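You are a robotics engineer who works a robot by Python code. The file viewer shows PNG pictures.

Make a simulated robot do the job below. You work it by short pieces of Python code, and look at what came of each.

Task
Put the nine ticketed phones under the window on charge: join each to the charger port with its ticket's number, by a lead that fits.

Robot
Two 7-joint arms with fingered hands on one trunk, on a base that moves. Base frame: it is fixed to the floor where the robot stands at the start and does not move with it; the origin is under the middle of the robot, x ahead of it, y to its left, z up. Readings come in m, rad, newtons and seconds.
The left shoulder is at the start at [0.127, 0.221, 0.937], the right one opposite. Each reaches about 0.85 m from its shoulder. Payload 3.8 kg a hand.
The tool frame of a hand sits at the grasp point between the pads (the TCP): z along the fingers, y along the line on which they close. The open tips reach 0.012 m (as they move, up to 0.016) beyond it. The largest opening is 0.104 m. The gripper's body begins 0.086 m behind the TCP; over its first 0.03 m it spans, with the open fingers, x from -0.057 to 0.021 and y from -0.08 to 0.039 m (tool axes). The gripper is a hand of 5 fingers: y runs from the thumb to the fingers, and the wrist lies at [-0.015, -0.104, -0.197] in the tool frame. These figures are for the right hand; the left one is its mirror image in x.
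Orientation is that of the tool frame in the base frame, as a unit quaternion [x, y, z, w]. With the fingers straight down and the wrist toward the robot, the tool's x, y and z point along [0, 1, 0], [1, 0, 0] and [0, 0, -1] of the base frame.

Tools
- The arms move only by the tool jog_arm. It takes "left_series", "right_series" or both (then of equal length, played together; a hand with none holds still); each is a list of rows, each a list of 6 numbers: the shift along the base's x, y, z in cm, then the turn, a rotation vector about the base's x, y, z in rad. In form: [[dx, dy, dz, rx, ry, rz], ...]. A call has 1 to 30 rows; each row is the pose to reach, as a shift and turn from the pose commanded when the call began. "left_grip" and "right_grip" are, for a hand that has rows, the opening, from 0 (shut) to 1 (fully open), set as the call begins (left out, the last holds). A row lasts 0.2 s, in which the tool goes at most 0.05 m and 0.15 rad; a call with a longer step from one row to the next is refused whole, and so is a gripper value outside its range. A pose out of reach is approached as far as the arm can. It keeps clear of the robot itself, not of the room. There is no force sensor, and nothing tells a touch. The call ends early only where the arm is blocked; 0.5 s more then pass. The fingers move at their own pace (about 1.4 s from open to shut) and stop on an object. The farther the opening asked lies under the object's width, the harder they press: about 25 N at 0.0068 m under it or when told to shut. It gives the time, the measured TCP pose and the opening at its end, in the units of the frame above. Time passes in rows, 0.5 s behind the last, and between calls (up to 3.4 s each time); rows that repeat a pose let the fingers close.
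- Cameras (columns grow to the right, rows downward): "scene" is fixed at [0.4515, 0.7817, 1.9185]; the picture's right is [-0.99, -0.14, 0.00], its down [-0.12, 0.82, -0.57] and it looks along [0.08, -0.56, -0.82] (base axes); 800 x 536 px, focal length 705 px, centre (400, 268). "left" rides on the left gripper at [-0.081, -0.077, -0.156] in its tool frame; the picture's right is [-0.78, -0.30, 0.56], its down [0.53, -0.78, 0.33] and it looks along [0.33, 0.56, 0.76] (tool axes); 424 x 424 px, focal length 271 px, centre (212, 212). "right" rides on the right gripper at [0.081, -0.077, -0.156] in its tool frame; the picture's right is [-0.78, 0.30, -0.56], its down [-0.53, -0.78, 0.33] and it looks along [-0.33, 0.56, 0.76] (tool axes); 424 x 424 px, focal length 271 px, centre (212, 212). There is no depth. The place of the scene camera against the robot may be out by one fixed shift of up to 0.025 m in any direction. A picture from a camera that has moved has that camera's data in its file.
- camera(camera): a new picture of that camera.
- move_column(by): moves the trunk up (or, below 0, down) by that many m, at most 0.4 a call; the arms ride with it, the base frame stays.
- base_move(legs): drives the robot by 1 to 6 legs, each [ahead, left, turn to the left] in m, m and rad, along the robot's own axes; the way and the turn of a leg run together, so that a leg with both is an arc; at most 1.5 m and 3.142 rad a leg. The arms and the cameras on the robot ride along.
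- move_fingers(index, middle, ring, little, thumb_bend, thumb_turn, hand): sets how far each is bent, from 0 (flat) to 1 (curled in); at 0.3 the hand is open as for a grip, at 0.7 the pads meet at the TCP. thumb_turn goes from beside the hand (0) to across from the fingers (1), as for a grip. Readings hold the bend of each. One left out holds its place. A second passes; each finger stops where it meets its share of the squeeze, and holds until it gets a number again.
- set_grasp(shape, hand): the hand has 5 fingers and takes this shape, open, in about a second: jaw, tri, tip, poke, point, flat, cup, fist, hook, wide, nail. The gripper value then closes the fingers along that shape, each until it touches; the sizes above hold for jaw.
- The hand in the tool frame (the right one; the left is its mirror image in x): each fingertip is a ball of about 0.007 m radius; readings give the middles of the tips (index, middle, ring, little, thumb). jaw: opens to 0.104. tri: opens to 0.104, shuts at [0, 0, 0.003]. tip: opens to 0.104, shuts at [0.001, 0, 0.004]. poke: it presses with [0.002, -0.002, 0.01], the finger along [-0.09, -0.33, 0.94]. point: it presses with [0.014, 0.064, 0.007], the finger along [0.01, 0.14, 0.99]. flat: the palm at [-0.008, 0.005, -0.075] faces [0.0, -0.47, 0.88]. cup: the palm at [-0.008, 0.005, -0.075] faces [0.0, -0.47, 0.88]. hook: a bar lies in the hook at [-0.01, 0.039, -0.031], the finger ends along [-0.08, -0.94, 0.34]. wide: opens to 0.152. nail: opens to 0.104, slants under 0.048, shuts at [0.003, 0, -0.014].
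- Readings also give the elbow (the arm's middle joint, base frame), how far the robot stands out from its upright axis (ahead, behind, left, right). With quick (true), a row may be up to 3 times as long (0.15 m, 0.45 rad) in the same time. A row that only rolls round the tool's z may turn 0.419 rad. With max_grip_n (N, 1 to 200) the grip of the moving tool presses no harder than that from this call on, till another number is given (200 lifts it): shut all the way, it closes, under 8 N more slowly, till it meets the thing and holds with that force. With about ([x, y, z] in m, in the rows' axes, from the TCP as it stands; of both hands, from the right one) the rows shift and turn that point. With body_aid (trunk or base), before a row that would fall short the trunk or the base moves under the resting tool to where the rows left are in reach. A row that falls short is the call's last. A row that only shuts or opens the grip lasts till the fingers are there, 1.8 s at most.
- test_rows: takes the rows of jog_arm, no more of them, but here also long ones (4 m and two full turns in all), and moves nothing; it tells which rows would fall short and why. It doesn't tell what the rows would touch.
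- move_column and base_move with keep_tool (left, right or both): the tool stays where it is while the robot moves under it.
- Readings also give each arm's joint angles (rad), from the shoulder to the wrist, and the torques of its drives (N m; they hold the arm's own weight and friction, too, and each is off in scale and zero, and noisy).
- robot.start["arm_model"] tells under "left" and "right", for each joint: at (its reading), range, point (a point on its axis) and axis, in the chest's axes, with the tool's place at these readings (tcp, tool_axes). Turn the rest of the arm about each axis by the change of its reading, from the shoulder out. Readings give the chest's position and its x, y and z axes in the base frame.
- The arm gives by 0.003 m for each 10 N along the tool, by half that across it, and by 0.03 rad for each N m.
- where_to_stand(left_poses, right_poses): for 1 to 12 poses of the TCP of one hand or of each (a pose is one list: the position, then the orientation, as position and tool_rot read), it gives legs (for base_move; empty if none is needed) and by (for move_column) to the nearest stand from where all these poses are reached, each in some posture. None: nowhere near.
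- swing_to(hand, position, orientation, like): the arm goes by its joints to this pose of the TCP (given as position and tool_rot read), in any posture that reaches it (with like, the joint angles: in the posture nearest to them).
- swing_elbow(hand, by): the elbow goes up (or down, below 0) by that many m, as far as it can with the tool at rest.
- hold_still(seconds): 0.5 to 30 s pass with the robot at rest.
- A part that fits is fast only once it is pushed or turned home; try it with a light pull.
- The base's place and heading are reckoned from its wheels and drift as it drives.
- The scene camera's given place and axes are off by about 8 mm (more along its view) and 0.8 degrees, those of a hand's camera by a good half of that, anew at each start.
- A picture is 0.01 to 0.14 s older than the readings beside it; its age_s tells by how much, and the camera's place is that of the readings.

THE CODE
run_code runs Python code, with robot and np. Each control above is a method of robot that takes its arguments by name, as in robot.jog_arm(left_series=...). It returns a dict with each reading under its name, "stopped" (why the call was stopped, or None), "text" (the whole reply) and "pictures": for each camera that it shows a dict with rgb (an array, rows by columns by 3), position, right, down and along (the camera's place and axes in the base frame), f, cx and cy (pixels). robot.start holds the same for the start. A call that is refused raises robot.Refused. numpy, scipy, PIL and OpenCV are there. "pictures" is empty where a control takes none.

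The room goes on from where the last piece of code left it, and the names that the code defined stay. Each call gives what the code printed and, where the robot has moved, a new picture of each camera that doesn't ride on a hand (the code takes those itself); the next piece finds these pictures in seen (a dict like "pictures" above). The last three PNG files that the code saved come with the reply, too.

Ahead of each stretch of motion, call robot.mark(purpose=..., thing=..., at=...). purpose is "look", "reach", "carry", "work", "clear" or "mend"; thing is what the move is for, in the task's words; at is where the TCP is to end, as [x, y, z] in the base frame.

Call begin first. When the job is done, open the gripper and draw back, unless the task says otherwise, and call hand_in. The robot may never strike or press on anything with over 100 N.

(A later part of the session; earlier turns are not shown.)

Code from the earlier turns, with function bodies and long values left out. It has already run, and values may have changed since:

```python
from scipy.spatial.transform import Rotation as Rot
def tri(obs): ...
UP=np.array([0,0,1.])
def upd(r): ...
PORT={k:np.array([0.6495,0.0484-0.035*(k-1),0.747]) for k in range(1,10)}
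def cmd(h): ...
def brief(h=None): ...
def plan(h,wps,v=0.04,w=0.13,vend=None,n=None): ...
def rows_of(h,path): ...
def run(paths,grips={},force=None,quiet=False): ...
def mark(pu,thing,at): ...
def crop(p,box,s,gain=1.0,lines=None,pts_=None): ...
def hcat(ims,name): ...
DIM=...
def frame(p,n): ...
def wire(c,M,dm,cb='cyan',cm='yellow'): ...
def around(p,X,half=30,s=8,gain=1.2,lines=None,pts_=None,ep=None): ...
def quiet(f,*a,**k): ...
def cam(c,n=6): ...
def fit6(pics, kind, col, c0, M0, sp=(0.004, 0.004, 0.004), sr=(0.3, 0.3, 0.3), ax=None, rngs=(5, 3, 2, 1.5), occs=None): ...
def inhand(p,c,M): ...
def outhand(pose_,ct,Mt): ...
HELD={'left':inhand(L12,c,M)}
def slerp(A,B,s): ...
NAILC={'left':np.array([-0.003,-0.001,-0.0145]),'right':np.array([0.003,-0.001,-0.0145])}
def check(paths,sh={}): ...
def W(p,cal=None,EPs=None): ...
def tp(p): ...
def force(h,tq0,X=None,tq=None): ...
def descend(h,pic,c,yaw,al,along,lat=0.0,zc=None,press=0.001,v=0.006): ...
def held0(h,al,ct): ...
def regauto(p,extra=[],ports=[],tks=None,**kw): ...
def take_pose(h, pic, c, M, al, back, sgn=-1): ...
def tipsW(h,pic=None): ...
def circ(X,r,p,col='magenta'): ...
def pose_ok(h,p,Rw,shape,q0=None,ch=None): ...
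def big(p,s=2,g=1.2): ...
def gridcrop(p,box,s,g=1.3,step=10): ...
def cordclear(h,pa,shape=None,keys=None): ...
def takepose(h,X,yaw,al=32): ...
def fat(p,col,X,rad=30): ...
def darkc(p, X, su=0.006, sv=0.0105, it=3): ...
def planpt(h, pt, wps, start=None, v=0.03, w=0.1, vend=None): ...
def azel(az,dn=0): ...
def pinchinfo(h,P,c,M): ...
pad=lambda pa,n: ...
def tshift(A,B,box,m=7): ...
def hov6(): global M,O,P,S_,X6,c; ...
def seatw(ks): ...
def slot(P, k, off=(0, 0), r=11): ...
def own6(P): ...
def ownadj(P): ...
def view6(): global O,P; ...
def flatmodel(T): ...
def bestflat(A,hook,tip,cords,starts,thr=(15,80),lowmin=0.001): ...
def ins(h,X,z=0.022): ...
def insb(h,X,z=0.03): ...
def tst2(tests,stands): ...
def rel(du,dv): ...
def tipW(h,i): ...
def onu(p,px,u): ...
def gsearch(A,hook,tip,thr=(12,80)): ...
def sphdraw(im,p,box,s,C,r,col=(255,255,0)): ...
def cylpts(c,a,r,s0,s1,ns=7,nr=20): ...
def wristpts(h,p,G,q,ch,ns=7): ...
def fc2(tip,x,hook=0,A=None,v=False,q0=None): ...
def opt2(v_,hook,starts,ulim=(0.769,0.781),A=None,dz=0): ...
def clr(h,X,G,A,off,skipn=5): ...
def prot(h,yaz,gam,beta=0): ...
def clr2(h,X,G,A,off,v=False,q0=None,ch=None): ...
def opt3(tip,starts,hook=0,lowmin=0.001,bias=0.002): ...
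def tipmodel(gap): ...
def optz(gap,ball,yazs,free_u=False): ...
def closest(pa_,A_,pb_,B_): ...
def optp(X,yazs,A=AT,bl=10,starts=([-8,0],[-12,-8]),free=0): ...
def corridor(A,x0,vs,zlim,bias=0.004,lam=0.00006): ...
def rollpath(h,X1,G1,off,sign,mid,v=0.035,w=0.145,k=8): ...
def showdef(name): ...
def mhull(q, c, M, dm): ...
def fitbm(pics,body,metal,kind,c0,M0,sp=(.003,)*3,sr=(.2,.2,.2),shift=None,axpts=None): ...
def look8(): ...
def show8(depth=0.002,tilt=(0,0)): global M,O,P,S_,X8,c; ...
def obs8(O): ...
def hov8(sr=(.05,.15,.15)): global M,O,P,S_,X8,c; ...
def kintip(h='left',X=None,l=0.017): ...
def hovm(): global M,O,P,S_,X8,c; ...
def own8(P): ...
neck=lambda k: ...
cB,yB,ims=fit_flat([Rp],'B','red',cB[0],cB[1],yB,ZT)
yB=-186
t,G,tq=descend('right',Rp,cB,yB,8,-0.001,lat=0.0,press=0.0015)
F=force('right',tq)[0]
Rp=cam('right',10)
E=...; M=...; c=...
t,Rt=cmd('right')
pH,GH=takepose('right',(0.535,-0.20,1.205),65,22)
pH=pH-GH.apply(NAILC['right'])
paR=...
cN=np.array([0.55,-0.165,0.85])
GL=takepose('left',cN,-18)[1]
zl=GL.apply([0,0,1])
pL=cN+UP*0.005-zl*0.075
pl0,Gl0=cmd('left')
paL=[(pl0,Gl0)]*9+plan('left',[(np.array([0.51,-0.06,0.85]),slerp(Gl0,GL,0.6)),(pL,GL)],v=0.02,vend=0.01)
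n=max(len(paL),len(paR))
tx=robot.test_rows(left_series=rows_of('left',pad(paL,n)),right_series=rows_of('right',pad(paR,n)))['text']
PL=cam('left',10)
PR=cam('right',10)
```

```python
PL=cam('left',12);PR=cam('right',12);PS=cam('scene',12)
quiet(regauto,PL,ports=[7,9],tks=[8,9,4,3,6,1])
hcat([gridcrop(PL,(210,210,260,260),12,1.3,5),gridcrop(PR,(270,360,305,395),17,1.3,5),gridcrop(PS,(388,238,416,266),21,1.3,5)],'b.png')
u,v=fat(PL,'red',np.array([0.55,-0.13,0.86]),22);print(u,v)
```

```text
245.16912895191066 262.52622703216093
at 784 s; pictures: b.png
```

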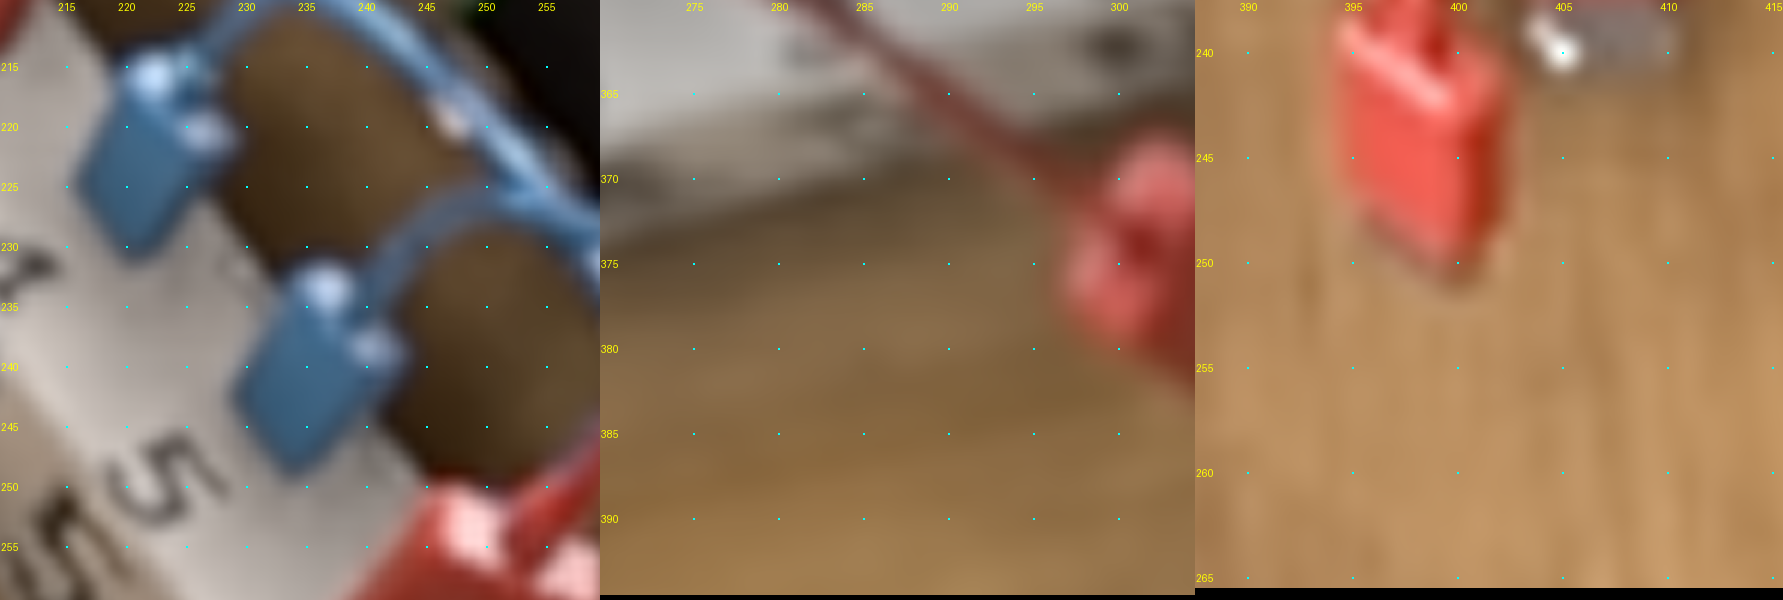

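```python
PL=cam('left',12);PR=cam('right',12);PS=cam('scene',12)
quiet(regauto,PL,ports=[7,9],tks=[8,9,4,3,6,1])
u,v=fat(PL,'red',np.array([0.55,-0.15,0.86]),22);u2,v2=fat(PS,'red',np.array([0.555,-0.14,0.85]),6);print(u,v,u2,v2)
hcat([gridcrop(PL,(222,238,272,288),12,1.3,5),gridcrop(PR,(283,360,318,395),17,1.3,5),gridcrop(PS,(385,230,413,258),21,1.3,5)],'b.png')
```

```text
246.05969501594507 263.1243927961859 398.585500048397 244.33842446929626
at 784 s; pictures: b.png
```

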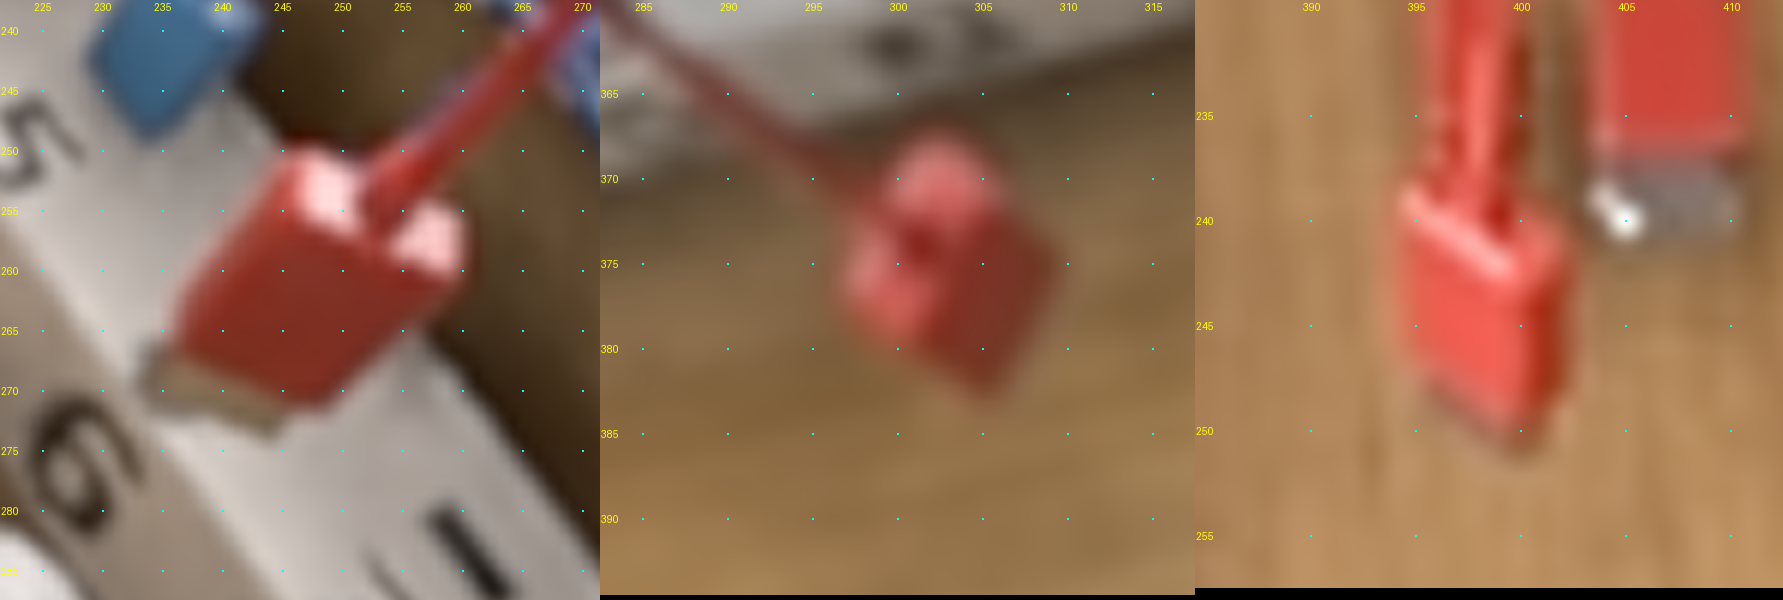

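```python
X0,r_=tri([(W(PL),247.5,261),(W(PS),398.3,244)]);print(X0,r_);res=[];ims=[]
for yw in(30,50,70):
    c,M,E,x=fit6([PL,PS],'A','red',X0,frame([0,0,-1],-azel(yw)),sp=(.003,)*3,sr=(.3,.2,.2),rngs=(4,3,2,1.5));print(np.round(c,4),np.round(M[:,0],3),'yaw %.1f'%np.degrees(np.arctan2(-M[1,2],-M[0,2])));res.append((c,M,E))
c,M,E=res[1]
hcat([around(PL,c,22,12,1.4,wire(c,M,DIM['A']),None,E[0]),around(PS,c,12,22,1.3,wire(c,M,DIM['A']),None,E[1]),around(PR,c,14,18,1.3,wire(c,M,DIM['A']))],'a.png')
```

```text
[ 0.5621 -0.1477  0.852 ] [array([-0.6, -0. ]), array([-0.2, -0.2])]
[ 0.5624 -0.1487  0.8519] [-0.021  0.057 -0.998] yaw 41.8
[ 0.5623 -0.1487  0.8521] [-0.032  0.058 -0.998] yaw 43.9
[ 0.5622 -0.1487  0.8519] [ 0.012  0.066 -0.998] yaw 44.0
at 784 s; pictures: a.png
```

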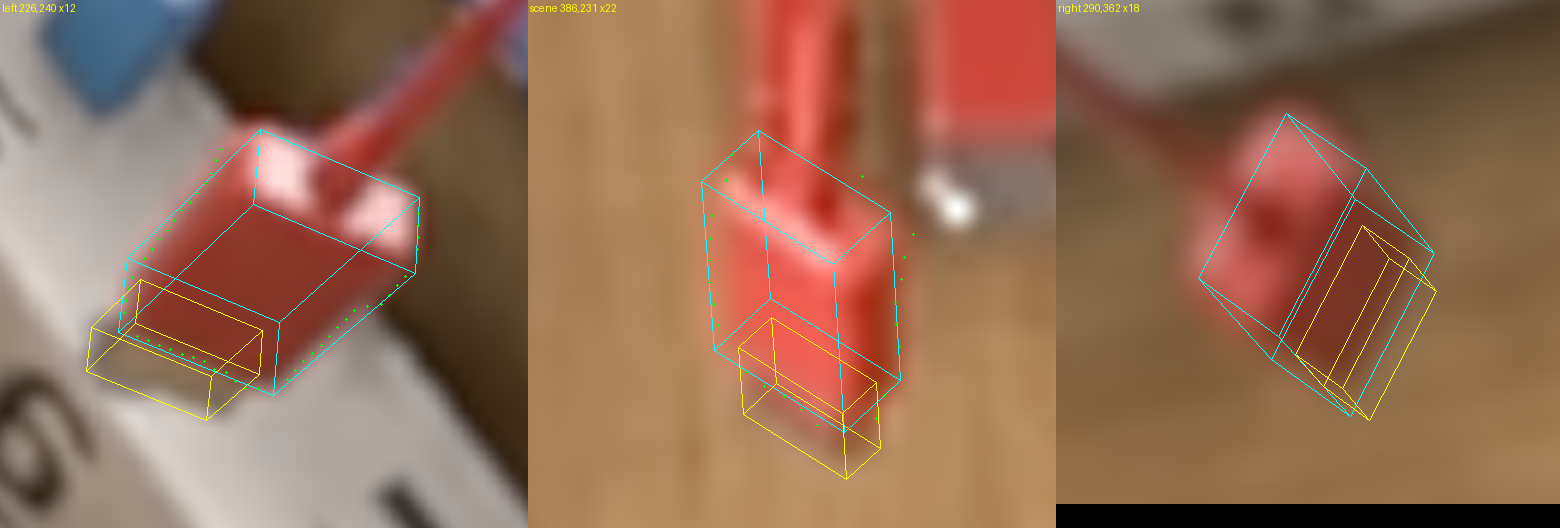

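```python
c0_,M0_=res[1][0],res[1][1];t,G0=cmd('right');pin=t+G0.apply(NAILC['right']);TCN=NAILC['right']
for psi in(-45,-55,-65):
    dR=Rot.from_euler('z',psi,degrees=True);cN=np.array([0.572,-0.15,0.852]);pinN=cN-dR.apply(c0_-pin);GR=dR*G0
    q,e,m,sp=pose_ok('right',pinN-GR.apply(TCN),GR,('nail',0.008));o=[]
    GL=takepose('left',cN,43+psi)[1]
    for b in(0,0.05):
        ql,el,ml,_=pose_ok('left',cN-GL.apply([0,0,b]),GL,('tip',0.03));o.append('e%.3f m%.2f j6 %.2f'%(el,ml,ql[5]))
    print(psi,np.round(pinN,3),'e%.3f m%.2f'%(e,m),np.round(q,2),*o)
```

```text
-45 [ 0.516 -0.167  1.205] e0.000 m0.19 [ 2.78  0.12 -1.49  1.36 -2.14  1.79 -0.48] e0.000 m0.24 j6 1.76 e0.000 m0.19 j6 1.82
-55 [ 0.514 -0.157  1.205] e0.000 m0.13 [ 2.84 -0.04 -1.58  1.18 -2.09  1.88 -0.42] e0.000 m0.32 j6 1.69 e0.000 m0.24 j6 1.76
-65 [ 0.514 -0.147  1.205] e0.000 m0.05 [ 2.86 -0.23 -1.67  0.91 -2.06  1.96 -0.42] e0.000 m0.41 j6 1.59 e0.000 m0.33 j6 1.68
at 784 s; pictures: none, as the robot has not moved
```

```python
psi=-50;cN=np.array([0.569,-0.15,0.852]);paR=[]
for s in np.linspace(0,1,12)[1:]:
    s_=s*s*(3-2*s);dR=Rot.from_euler('z',psi*s_,degrees=True);GR=dR*G0;paR.append((c0_+(cN-c0_)*s_-dR.apply(c0_-pin)-GR.apply(TCN),GR))
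GL=takepose('left',cN,-7)[1];zl=GL.apply([0,0,1]);pL=cN+UP*0.005-zl*0.058
paL=plan('left',[(pL,GL)],v=0.006,w=0.04)
check({'left':paL,'right':paR},{'right':('nail',0.008),'left':('tip',0.03)})
n=max(len(paL),len(paR));tx=robot.test_rows(left_series=rows_of('left',pad(paL,n)),right_series=rows_of('right',pad(paR,n)))['text'];print(tx[:100],len(paL))
if tx.startswith('every'):
    mark('reach','wide plug of the lead for phone 7',cN);run({'left':paL,'right':paR})
```

```text
left n 11 err 0.0000 margin 0.17 |j6| 1.81 body ((0.1398, 8, 'table'), 6) fingers ((0.1573, 0, 'charger'), 6) q [ 2.62  0.29 -1.99  1.97 -2.04  1.81  0.22]
right n 11 err 0.0000 margin 0.14 |j6| 1.08 body ((0.2454, 6, 'wall'), 0) fingers ((0.2328, 2, 'wall'), 0) q [ 2.79  0.05 -1.5   1.29 -2.14  1.86 -0.45]
between (0.1058, 8)
every row is in reach
left fingertips at the last pose, as now bent (base frame): [[0.542, 0.003, 0. 7
left at [ 0.5206 -0.1446  0.8873] off mm [ 0.4 -0.5 -0.4] mrad [ 1. -0.  1.] gap 0.0292 idx [-0.0001  0.0218  0.0043] thb [-0.0002 -0.0227  0.0027] q [ 2.58  0.31 -1.94  1.97 -2.07  1.85  0.19] tq [13.04  2.1   7.33 -3.74 -0.99  0.64 -0.03]
right at [ 0.5268 -0.1578  1.197 ] off mm [2.5 2.  0.4] mrad [2. 5. 3.] gap 0.0042 idx [ 0.0044  0.0086 -0.0139] thb [ 0.0027 -0.0117 -0.0154] q [ 2.8   0.04 -1.5   1.27 -2.14  1.86 -0.47] tq [10.38  3.06  4.92 -2.56 -0.88 -0.24 -0.05]
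at 786 s; pictures: scene
```

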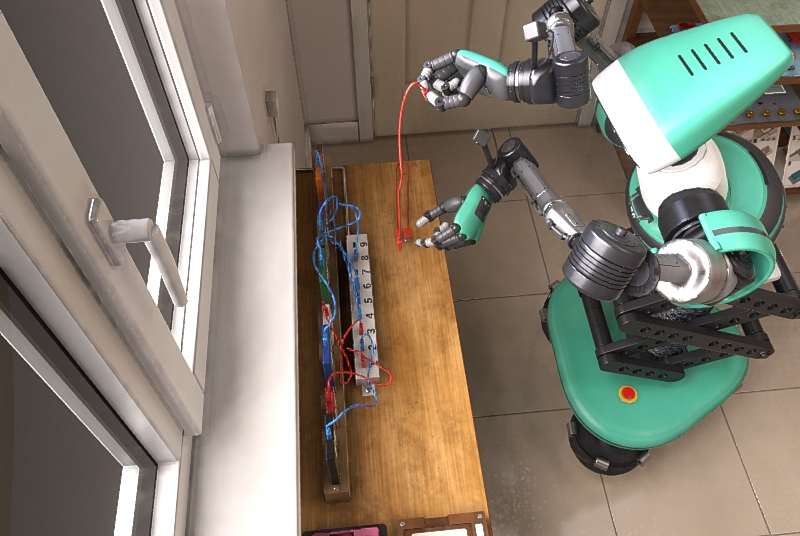

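```python
PL=cam('left',12);PR=cam('right',8);PS=cam('scene',12)
quiet(regauto,PL,ports=[7,9],tks=[8,9,4,3,6,1])
u,v=fat(PL,'red',cN,25);u2,v2=fat(PS,'red',cN,7);print(u,v,u2,v2)
X0,r_=tri([(W(PL),u,v),(W(PS),u2,v2)]);print(X0,r_);res=[]
for yw in(-25,-7,10):
    c,M,E,x=fit6([PL,PS],'A','red',X0,frame([0,0,-1],-azel(yw)),sp=(.003,)*3,sr=(.3,.2,.2),rngs=(4,3,2,1.5));print(np.round(c,4),np.round(M[:,0],3),'yaw %.1f'%np.degrees(np.arctan2(-M[1,2],-M[0,2])));res.append((c,M,E))
c,M,E=res[1]
hcat([around(PL,c,24,12,1.4,wire(c,M,DIM['A']),None,E[0]),around(PS,c,12,22,1.3,wire(c,M,DIM['A']),None,E[1]),around(PR,c,14,18,1.3,wire(c,M,DIM['A']))],'a.png')
```

```text
233.13660624114488 282.0605244121962 398.6584343181911 240.81460321202576
[ 0.5597 -0.153   0.8531] [array([1.1, 0.2]), array([0.4, 0.3])]
[ 0.5608 -0.152   0.8522] [-0.059 -0.019 -0.998] yaw -19.7
[ 0.5608 -0.1521  0.8524] [-0.051 -0.015 -0.999] yaw -19.5
[ 0.5611 -0.1521  0.8524] [ 0.132  0.025 -0.991] yaw 1.0
at 787 s; pictures: a.png
```

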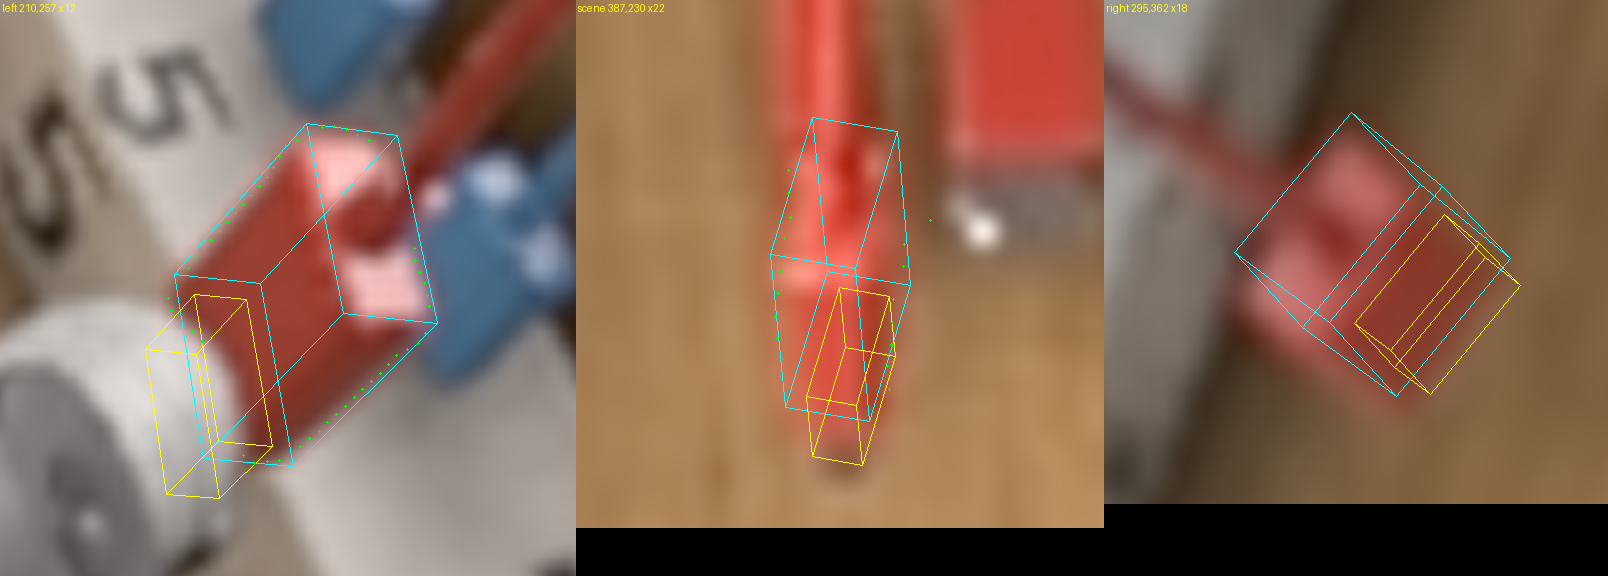

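```python
M=frame([-0.02,-0.01,-1],-azel(-12));c=res[1][0]
pt,Gt=take_pose('left',PL,c,M,32,0.0055,sgn=1);zl=Gt.apply([0,0,1])
paL=plan('left',[(pt-zl*0.025,Gt),(pt,Gt)],v=0.014,vend=0.006);check({'left':paL},{'left':('tip',0.029),'right':('nail',0.008)})
tx=robot.test_rows(left_series=rows_of('left',paL))['text'];print(tx[:60])
if tx.startswith('every'):
    run({'left':paL})
    P=cam('left',12);S_=cam('scene',12);quiet(regauto,P,ports=[7,9],tks=[8,9,4,3,6,1])
    c,M,E,x=fit6([P,S_],'A','red',c,M,sp=(.002,)*3,sr=(.1,.1,.1),rngs=(4,3,2,1.5));pinchinfo('left',P,c,M);i_,t_=tipsW('left',P)
    hcat([around(P,c,30,10,1.4,wire(c,M,DIM['A']),None,E[0]),around(P,c,30,10,1.4),around(S_,c,20,15,1.3,wire(c,M,DIM['A'])+circ(i_,.007,S_)+circ(t_,.007,S_),None,E[1])],'a.png')
```

```text
left n 5 err 0.0000 margin 0.21 |j6| 1.70 body ((0.1129, 8, 'table'), 4) fingers ((0.1134, 0, 'charger'), 4) q [ 2.51  0.32 -1.99  1.9  -2.18  1.7   0.12]
between (0.1071, 0)
every row is in reach
left fingertips at the last pose, as n
left at [ 0.5578 -0.1499  0.8604] off mm [0.4 0.9 0.3] mrad [-2.  2.  6.] gap 0.0292 idx [-0.0001  0.0218  0.0043] thb [-0.0002 -0.0227  0.0027] q [ 2.52  0.32 -1.99  1.9  -2.17  1.7   0.13] tq [13.47  0.88  7.34 -3.36 -1.17  0.51  0.  ]
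c [ 0.5619 -0.1527  0.8511] axis [-0.0592 -0.0322 -0.9977] in hand [ 0.0058 -0.0005  0.008 ] alpha 30.0 pinch (along,width,thick) [-7.4  0.2  0.9] y [-0.027 -0.998  0.055]
at 788 s; pictures: scene, a.png
```

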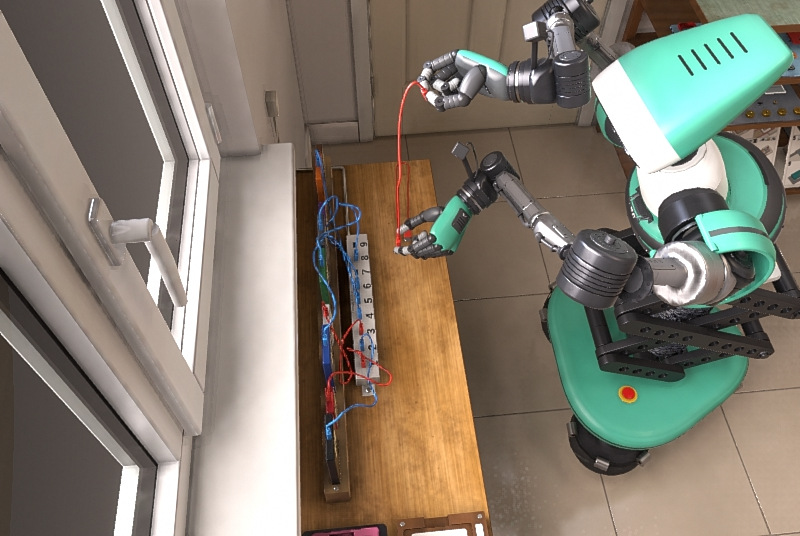

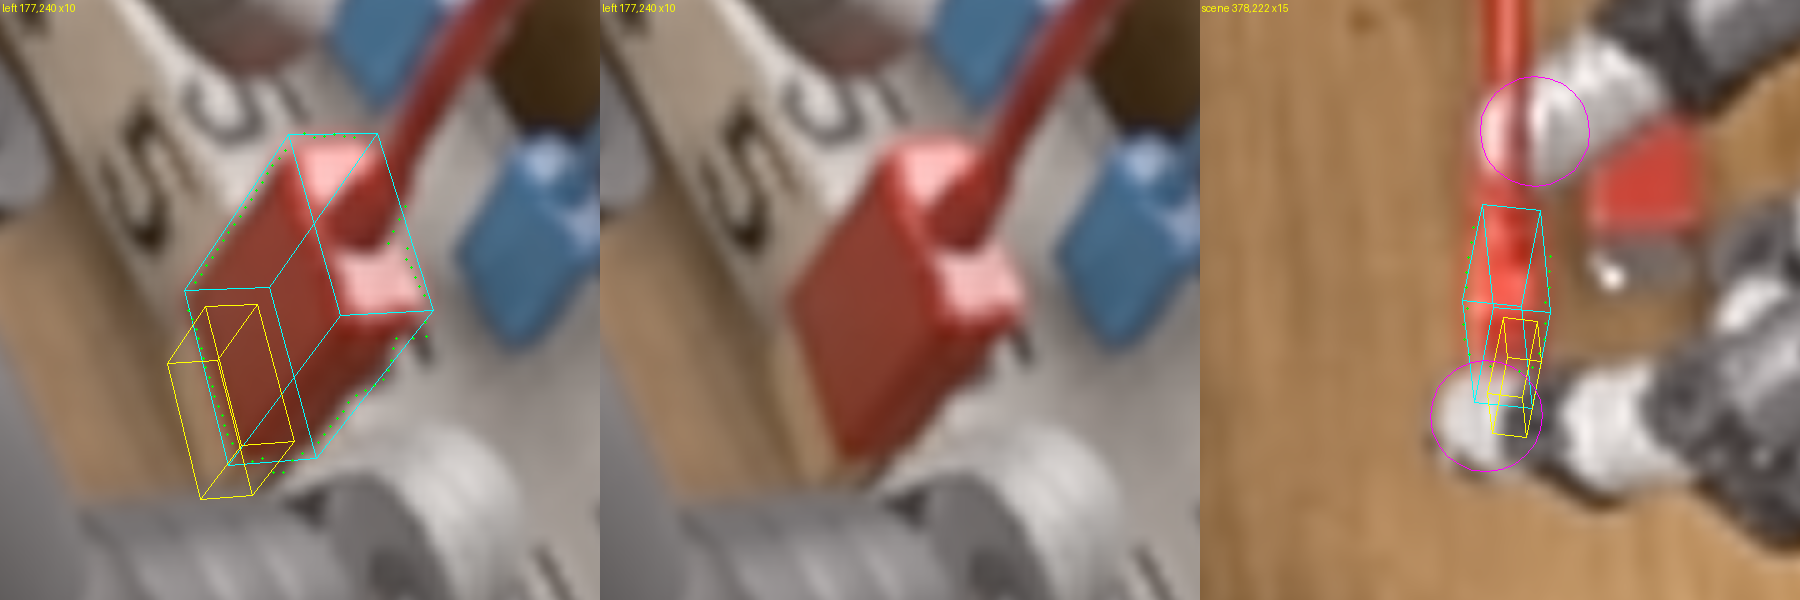

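```python
t,Rt=cmd('left')
run({'left':[(t-M[:,2]*0.0006-UP*0.0013,Rt)]*3},{'left':0},force=12)
P=cam('left',12);S_=cam('scene',12);quiet(regauto,P,ports=[7,9],tks=[8,9,4,3,6,1])
c,M,E,x=fit6([P,S_],'A','red',c,M,sp=(.002,)*3,sr=(.1,.1,.1),rngs=(4,3,2,1.5));pinchinfo('left',P,c,M);i_,t_=tipsW('left',P)
hcat([around(P,c,30,10,1.4,wire(c,M,DIM['A']),None,E[0]),around(P,c,30,10,1.4),around(S_,c,20,15,1.3,wire(c,M,DIM['A'])+circ(i_,.007,S_)+circ(t_,.007,S_),None,E[1])],'a.png'); brief('right')
```

```text
left at [ 0.5582 -0.1509  0.8602] off mm [0.2 0.  1.4] mrad [-1.  2.  4.] gap 0.0097 idx [-0.0004  0.0101  0.0046] thb [ 0.     -0.0163  0.0032] q [ 2.52  0.32 -1.99  1.9  -2.17  1.7   0.13] tq [13.75  0.82  7.26 -3.55 -1.08  0.61 -0.03]
c [ 0.5615 -0.1542  0.8508] axis [-0.0789 -0.0713 -0.9943] in hand [ 0.0058 -0.0019  0.0081] alpha 29.3 pinch (along,width,thick) [-7.2  1.8  0.5] y [-0.068 -0.99   0.125]
right at [ 0.5269 -0.1576  1.1969] off mm [2.5 2.2 0.3] mrad [1. 5. 5.] gap 0.0041 idx [ 0.0044  0.0086 -0.0139] thb [ 0.0027 -0.0117 -0.0154] q [ 2.8   0.04 -1.5   1.27 -2.14  1.86 -0.47] tq [10.74  2.76  4.81 -2.92 -0.86 -0.14 -0.04]
at 789 s; pictures: scene, a.png
```

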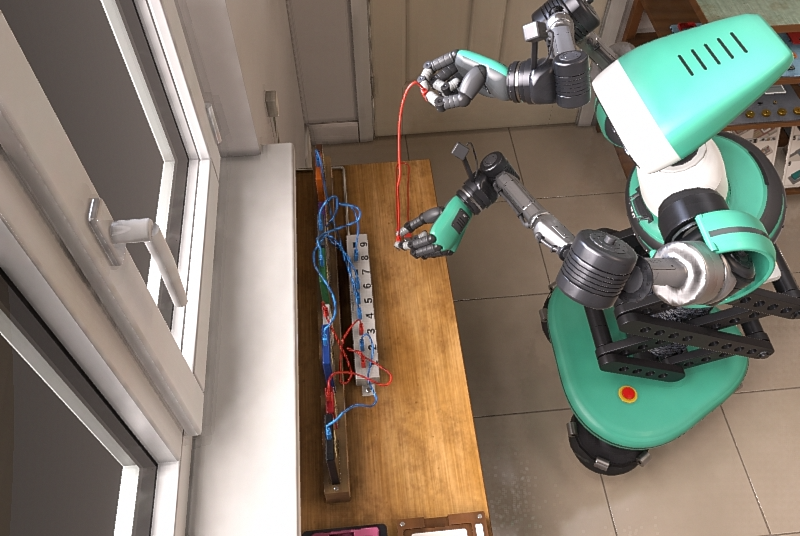

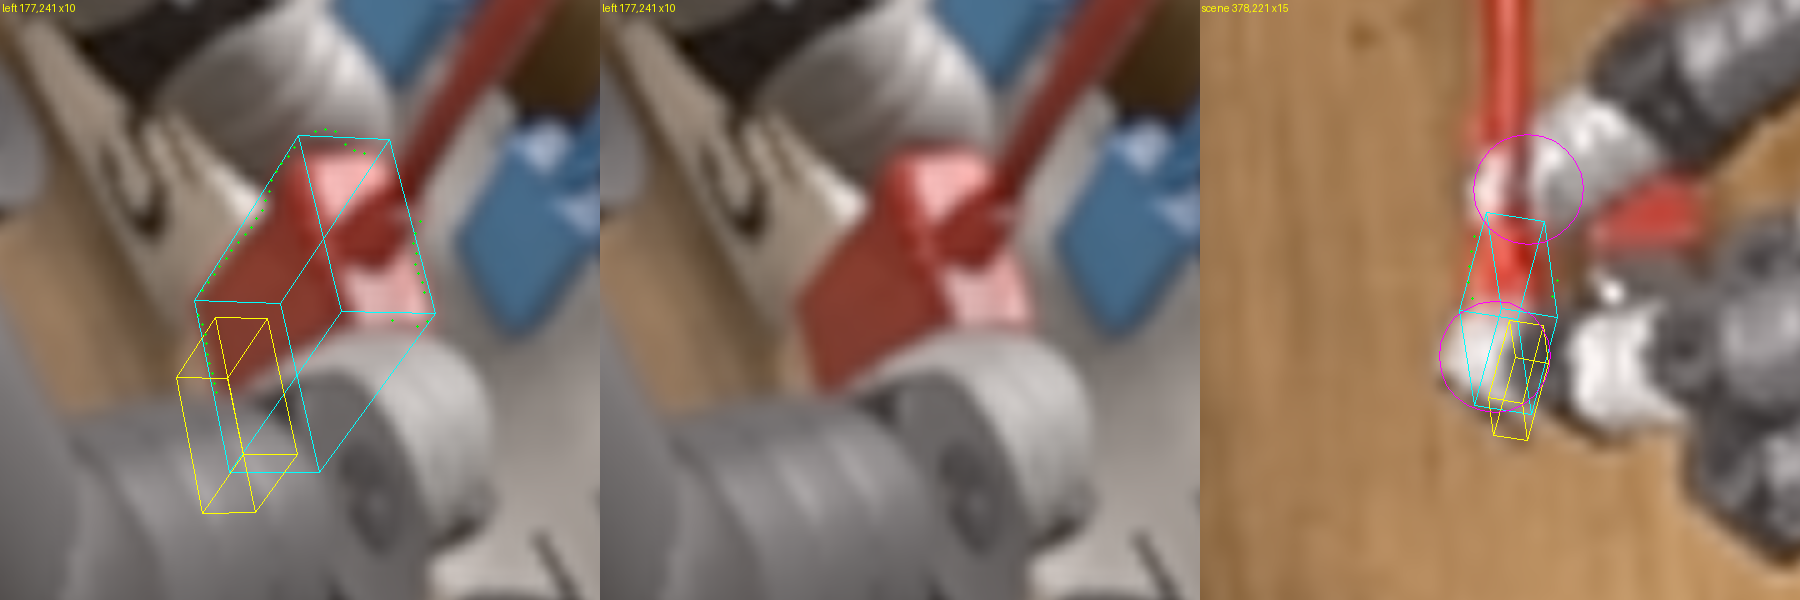

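```python
HELD['left']=held0('left',30,(0.0056,-0.0016,0.0078))
pL0,GL0=cmd('left');pR0,GR0=cmd('right')
pL1,GL1=takepose('left',(0.535,-0.145,1.195),-25)
paL=plan('left',[(np.array([0.535,-0.10,0.95]),slerp(GL0,GL1,0.5)),(np.array([0.53,-0.095,1.10]),GL1),(pL1,GL1)],v=0.024,vend=0.006)
GR1=takepose('right',(0,0,0),40,24)[1]
paR=planpt('right',TCN,[((0.535,-0.235,1.17),slerp(GR0,GR1,0.6)),((0.545,-0.25,1.04),GR1),((0.56,-0.215,0.91),GR1),((0.565,-0.195,0.868),GR1)],v=0.02,w=0.06,vend=0.006)
check({'left':paL,'right':paR},{'left':('tip',0.013),'right':('nail',0.008)});cordclear('right',paR,('nail',0.008));cordclear('right',paR[-1:],('tip',0.104))
n=max(len(paL),len(paR));print(robot.test_rows(left_series=rows_of('left',pad(paL,n)),right_series=rows_of('right',pad(paR,n)))['text'][:60],len(paL),len(paR),[(float(round(np.linalg.norm(a[0]-b[0]),2)),float(round(a[0][2],2)),float(round(b[0][2],2))) for a,b in zip(pad(paL,n),pad(paR,n))])
```

```text
left n 23 err 0.0000 margin 0.22 |j6| 1.69 body ((0.1202, 8, 'table'), 0) fingers ((0.1219, 0, 'charger'), 0) q [ 2.73  0.39 -1.39  1.47 -2.06  1.79 -0.77]
right n 23 err 0.0000 margin 0.14 |j6| 1.38 body ((0.1022, 7, 'charger'), 22) fingers ((0.1126, 1, 'ph4'), 22) q [ 2.22  0.52 -1.8   2.   -2.72  1.38 -0.13]
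between (0.0495, 8)
cords right (0.0428, 22, 1, [0.631, -0.217, 0.877])
cords right (0.0186, 0, 0, [0.632, -0.213, 0.871])
every row is in reach
left fingertips at the last pose, as n 18 23 [(0.33, 0.87, 1.2), (0.31, 0.89, 1.19), (0.29, 0.9, 1.18), (0.28, 0.92, 1.18), (0.25, 0.95, 1.16), (0.22, 0.97, 1.14), (0.19, 0.99, 1.13), (0.17, 1.02, 1.11), (0.15, 1.04, 1.09), (0.15, 1.06, 1.07), (0.15, 1.09, 1.05), (0.17, 1.11, 1.03), (0.19, 1.13, 1.01), (0.2, 1.15, 0.99), (0.23, 1.17, 0.97), (0.25, 1.18, 0.96), (0.27, 1.19, 0.94), (0.29, 1.2, 0.92), (0.3, 1.2, 0.9), (0.32, 1.2, 0.88), (0.33, 1.2, 0.87), (0.34, 1.2, 0.86), (0.34, 1.2, 0.86)]
at 789 s; pictures: scene
```

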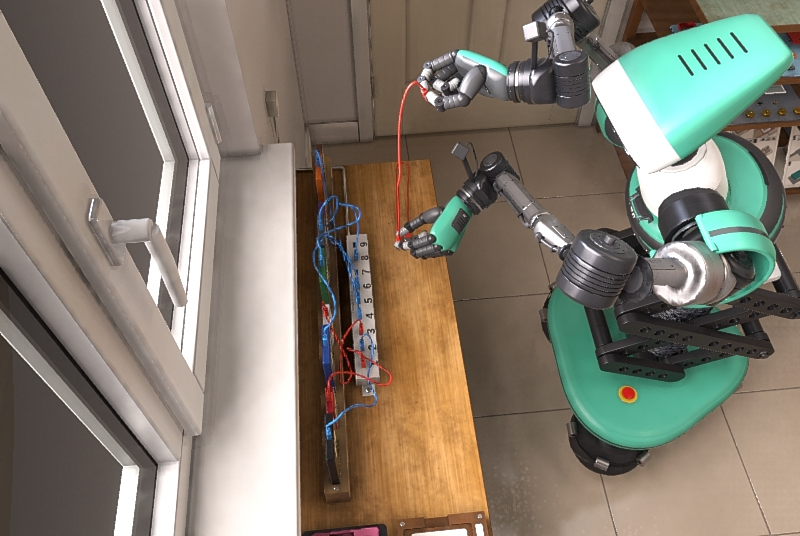

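```python
paR=planpt('right',TCN,[((0.535,-0.235,1.17),slerp(GR0,GR1,0.6)),((0.545,-0.25,1.045),GR1),((0.558,-0.215,0.925),GR1),((0.562,-0.195,0.884),GR1)],v=0.02,w=0.06,vend=0.006)
check({'left':paL,'right':paR},{'left':('tip',0.013),'right':('nail',0.008)})
mark('carry','round plug of the lead for phone 7, down to hang from the left hand',paR[-1][0]);run({'left':paL,'right':paR})
PL=cam('left',8);PR=cam('right',8);PS=cam('scene',8)
hcat([big(PL,2,1.4).resize((640,640)),big(PR,2,1.4).resize((640,640)),crop(PS,(340,70,490,290),3,1.3)],'a.png')
```

```text
left n 22 err 0.0000 margin 0.22 |j6| 1.69 body ((0.1202, 8, 'table'), 0) fingers ((0.1219, 0, 'charger'), 0) q [ 2.73  0.39 -1.39  1.47 -2.06  1.79 -0.77]
right n 22 err 0.0000 margin 0.17 |j6| 1.39 body ((0.1174, 7, 'charger'), 21) fingers ((0.1156, 1, 'ph4'), 21) q [ 2.23  0.53 -1.77  2.01 -2.68  1.39 -0.16]
between (0.0506, 7)
left at [ 0.5352 -0.1452  1.1949] off mm [ 0.2 -0.2 -0.1] mrad [-2. -5. -1.] gap 0.0096 idx [-0.0004  0.0101  0.0046] thb [-0.0018 -0.0165  0.0028] q [ 2.8   0.4  -1.47  1.48 -2.    1.75 -0.74] tq [11.49  1.3   6.4  -3.67 -1.12 -0.39 -0.1 ]
right at [ 0.5727 -0.1874  0.8756] off mm [0.8 0.6 0.2] mrad [ 2. -1.  2.] gap 0.004 idx [ 0.0044  0.0086 -0.0139] thb [ 0.0043 -0.0108 -0.0151] q [ 2.21  0.54 -1.74  2.01 -2.7   1.39 -0.18] tq [13.   -1.33  8.   -0.1  -0.88  0.15 -0.03]
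at 794 s; pictures: scene, a.png
```

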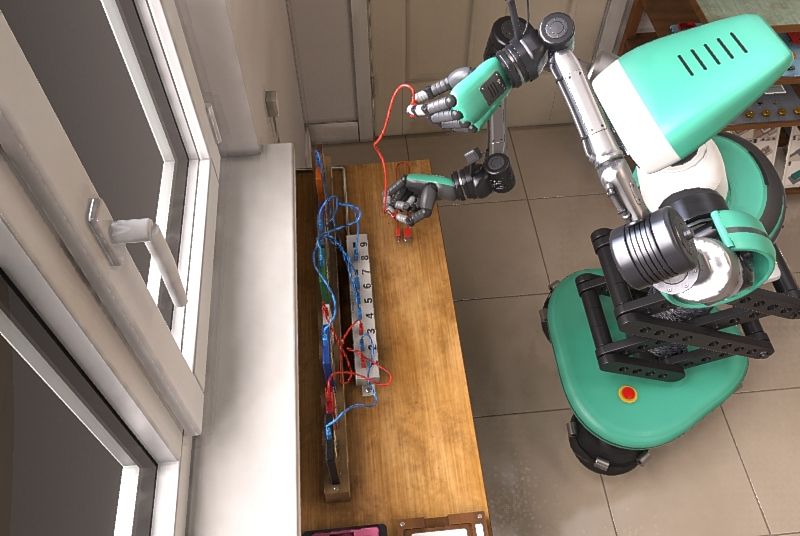

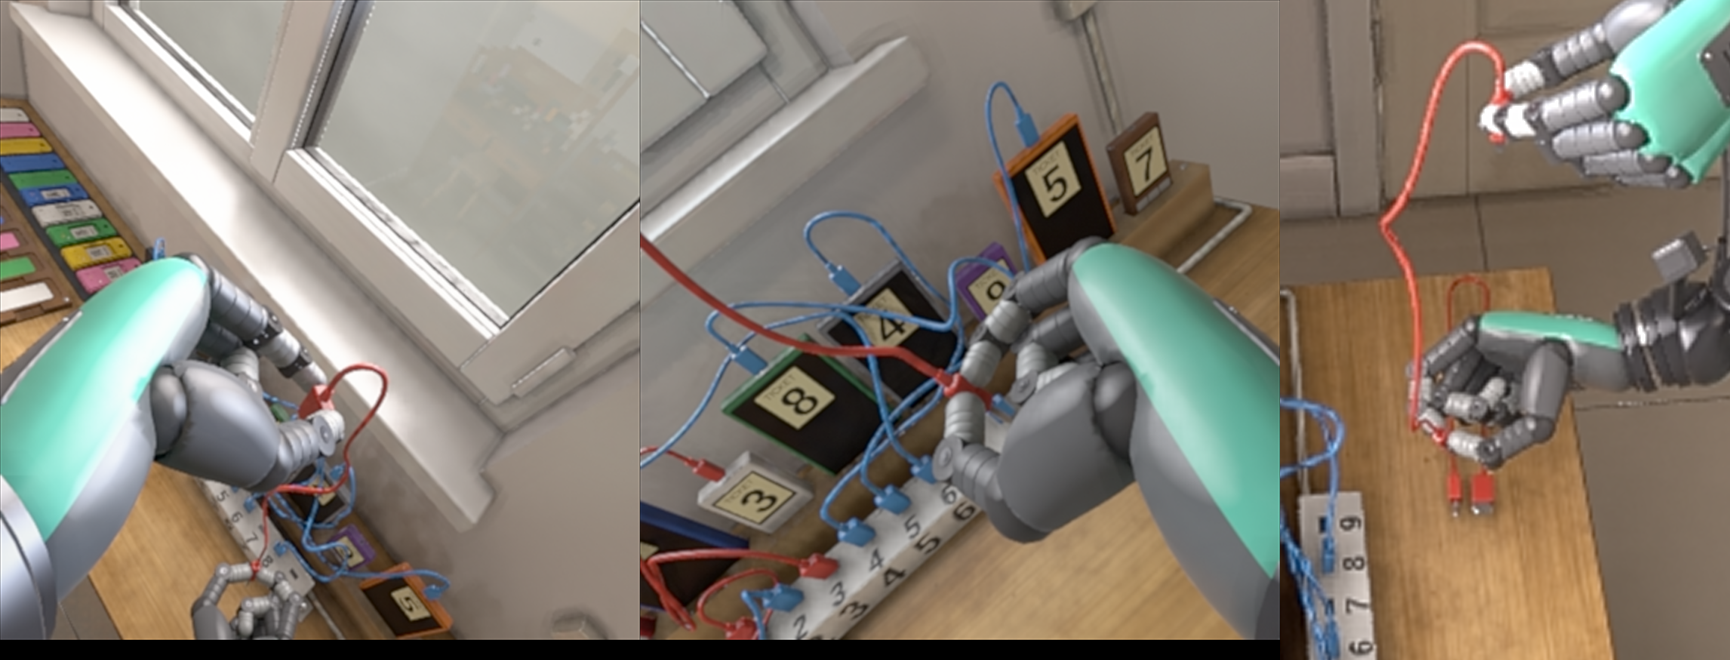

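```python
t,Rt=cmd('right');zr=Rt.apply([0,0,1]);GT=takepose('right',(0,0,0),38,32)[1]
pb=np.array([0.567,-0.185,0.858])-GT.apply([0,0,0.058])
paR=plan('right',[(t-zr*0.035,slerp(Rt,GT,0.5)),(pb,GT)],v=0.018,vend=0.008);check({'right':paR},{'right':('tip',0.05),'left':('tip',0.013)})
tx=robot.test_rows(right_series=rows_of('right',paR))['text'];print(tx[:60])
if tx.startswith('every'):
    mark('reach','round plug of the lead for phone 7: take it anew between the fingertips',pb+GT.apply([0,0,0.058]))
    upd(robot.set_grasp(shape='tip',hand='right'))
    run({'right':paR},{'right':0.23})
```

```text
right n 5 err 0.0000 margin 0.20 |j6| 1.40 body ((0.124, 7, 'charger'), 0) fingers ((0.101, 0, 'ph4'), 0) q [ 2.33  0.61 -1.73  2.15 -2.46  1.51 -0.26]
between (0.145, 4)
every row is in reach
right fingertips at the last pose, as 
right at [ 0.5279 -0.2135  0.8876] off mm [-0.3  1.8 -1.1] mrad [-0.  1.  1.] gap 0.0277 idx [0.0001 0.0176 0.0034] thb [-0.0002 -0.0225  0.0032] q [ 2.32  0.61 -1.7   2.15 -2.46  1.53 -0.27] tq [12.03 -1.13  7.62 -0.93 -0.8   0.18 -0.08]
at 796 s; pictures: scene
```

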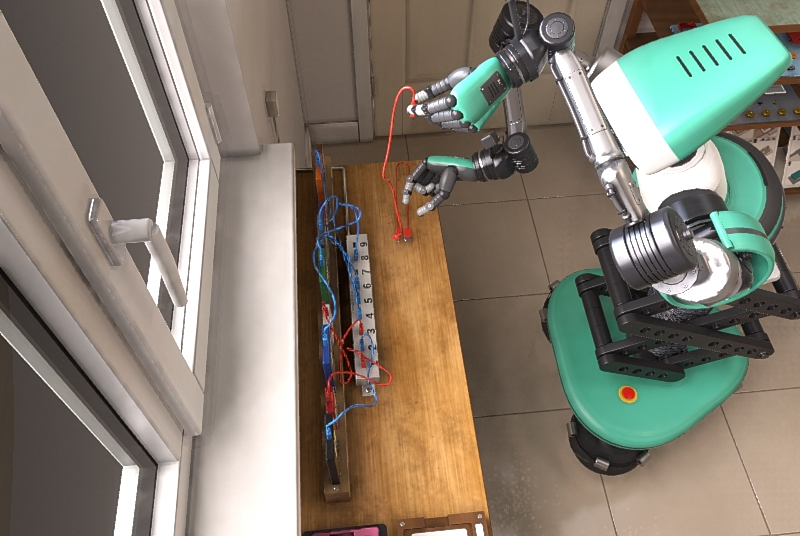

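```python
PL=cam('left',8);PR=cam('right',12);PS=cam('scene',12)
hcat([big(PR,2,1.4),gridcrop(PS,(365,190,425,260),10,1.3,5)],'a.png')
```

```text
at 797 s; pictures: a.png
```

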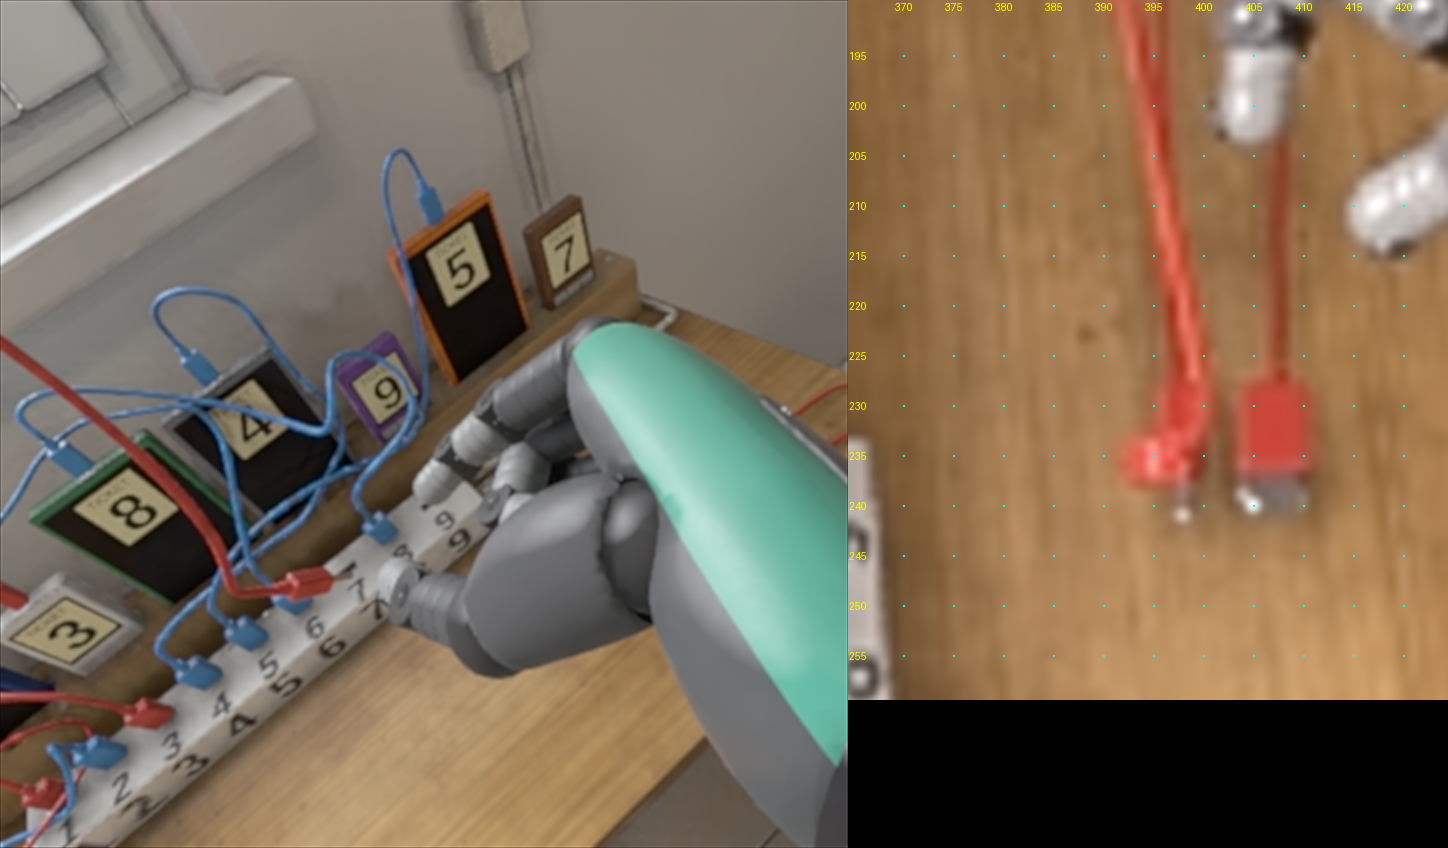

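```python
PL=cam('left',10);PR=cam('right',14);PS=cam('scene',14)
regauto(PR,extra=[(PORT[9],darkc(PR,PORT[9]))],tks=[8,5,7,3])
hcat([gridcrop(PR,(105,265,185,315),10,1.4,5),gridcrop(PS,(385,222,410,247),20,1.3,5),big(PL,2,1.4).resize((500,500))],'b.png')
X0,r_=tri([(W(PR),154,291.5),(W(PS),394.7,235.3)]);print(X0,r_)
Xk,r_=tri([(W(PR),116,295),(W(PS),399,231)]);print(Xk,r_)
for p_ in([0.2,-0.6,-0.75],[0.3,-0.4,-0.8]):
  for n_ in([-1,0,0],[-1,-1,0]):
    c,M,E,x=fit6([PR,PS],'B','red',X0,frame(p_,n_),sp=(.003,)*3,sr=(.4,.3,.3),rngs=(4,3,2,1.5));print(np.round(c,4),np.round(M[:,0],3),np.round(M[:,2],2),[len(e) for e in E])
hcat([around(PR,c,26,12,1.4,wire(c,M,DIM['B']),None,E[0]),around(PS,c,12,22,1.3,wire(c,M,DIM['B']),None,E[1]),around(PL,c,14,18,1.3,wire(c,M,DIM['B']))],'a.png')
```

```text
tickets [8, 5, 7, 3]
reg right [-0.3 -0.3 -0.1  0.3 -0.3  1.3] res px [-2.   1.2  0.6 -0.1 -0.1 -0.3  0.2  0.  -0.2 -0. ]
[ 0.5666 -0.1631  0.8584] [array([ 0. , -0.8]), array([0.2, 0.2])]
[ 0.5593 -0.1467  0.8908] [array([ 0.1, -1.8]), array([0.5, 0.5])]
[ 0.5659 -0.1623  0.8581] [ 0.249 -0.602 -0.759] [-0.97 -0.18 -0.17] [36, 9]
[ 0.566  -0.1623  0.858 ] [ 0.246 -0.612 -0.752] [-0.95 -0.29 -0.08] [35, 9]
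[ 0.5658 -0.1623  0.8582] [ 0.256 -0.598 -0.76 ] [-0.97 -0.16 -0.2 ] [35, 9]
[ 0.5658 -0.1624  0.8582] [ 0.259 -0.605 -0.753] [-0.95 -0.29 -0.09] [34, 9]
at 797 s; pictures: b.png, a.png
```

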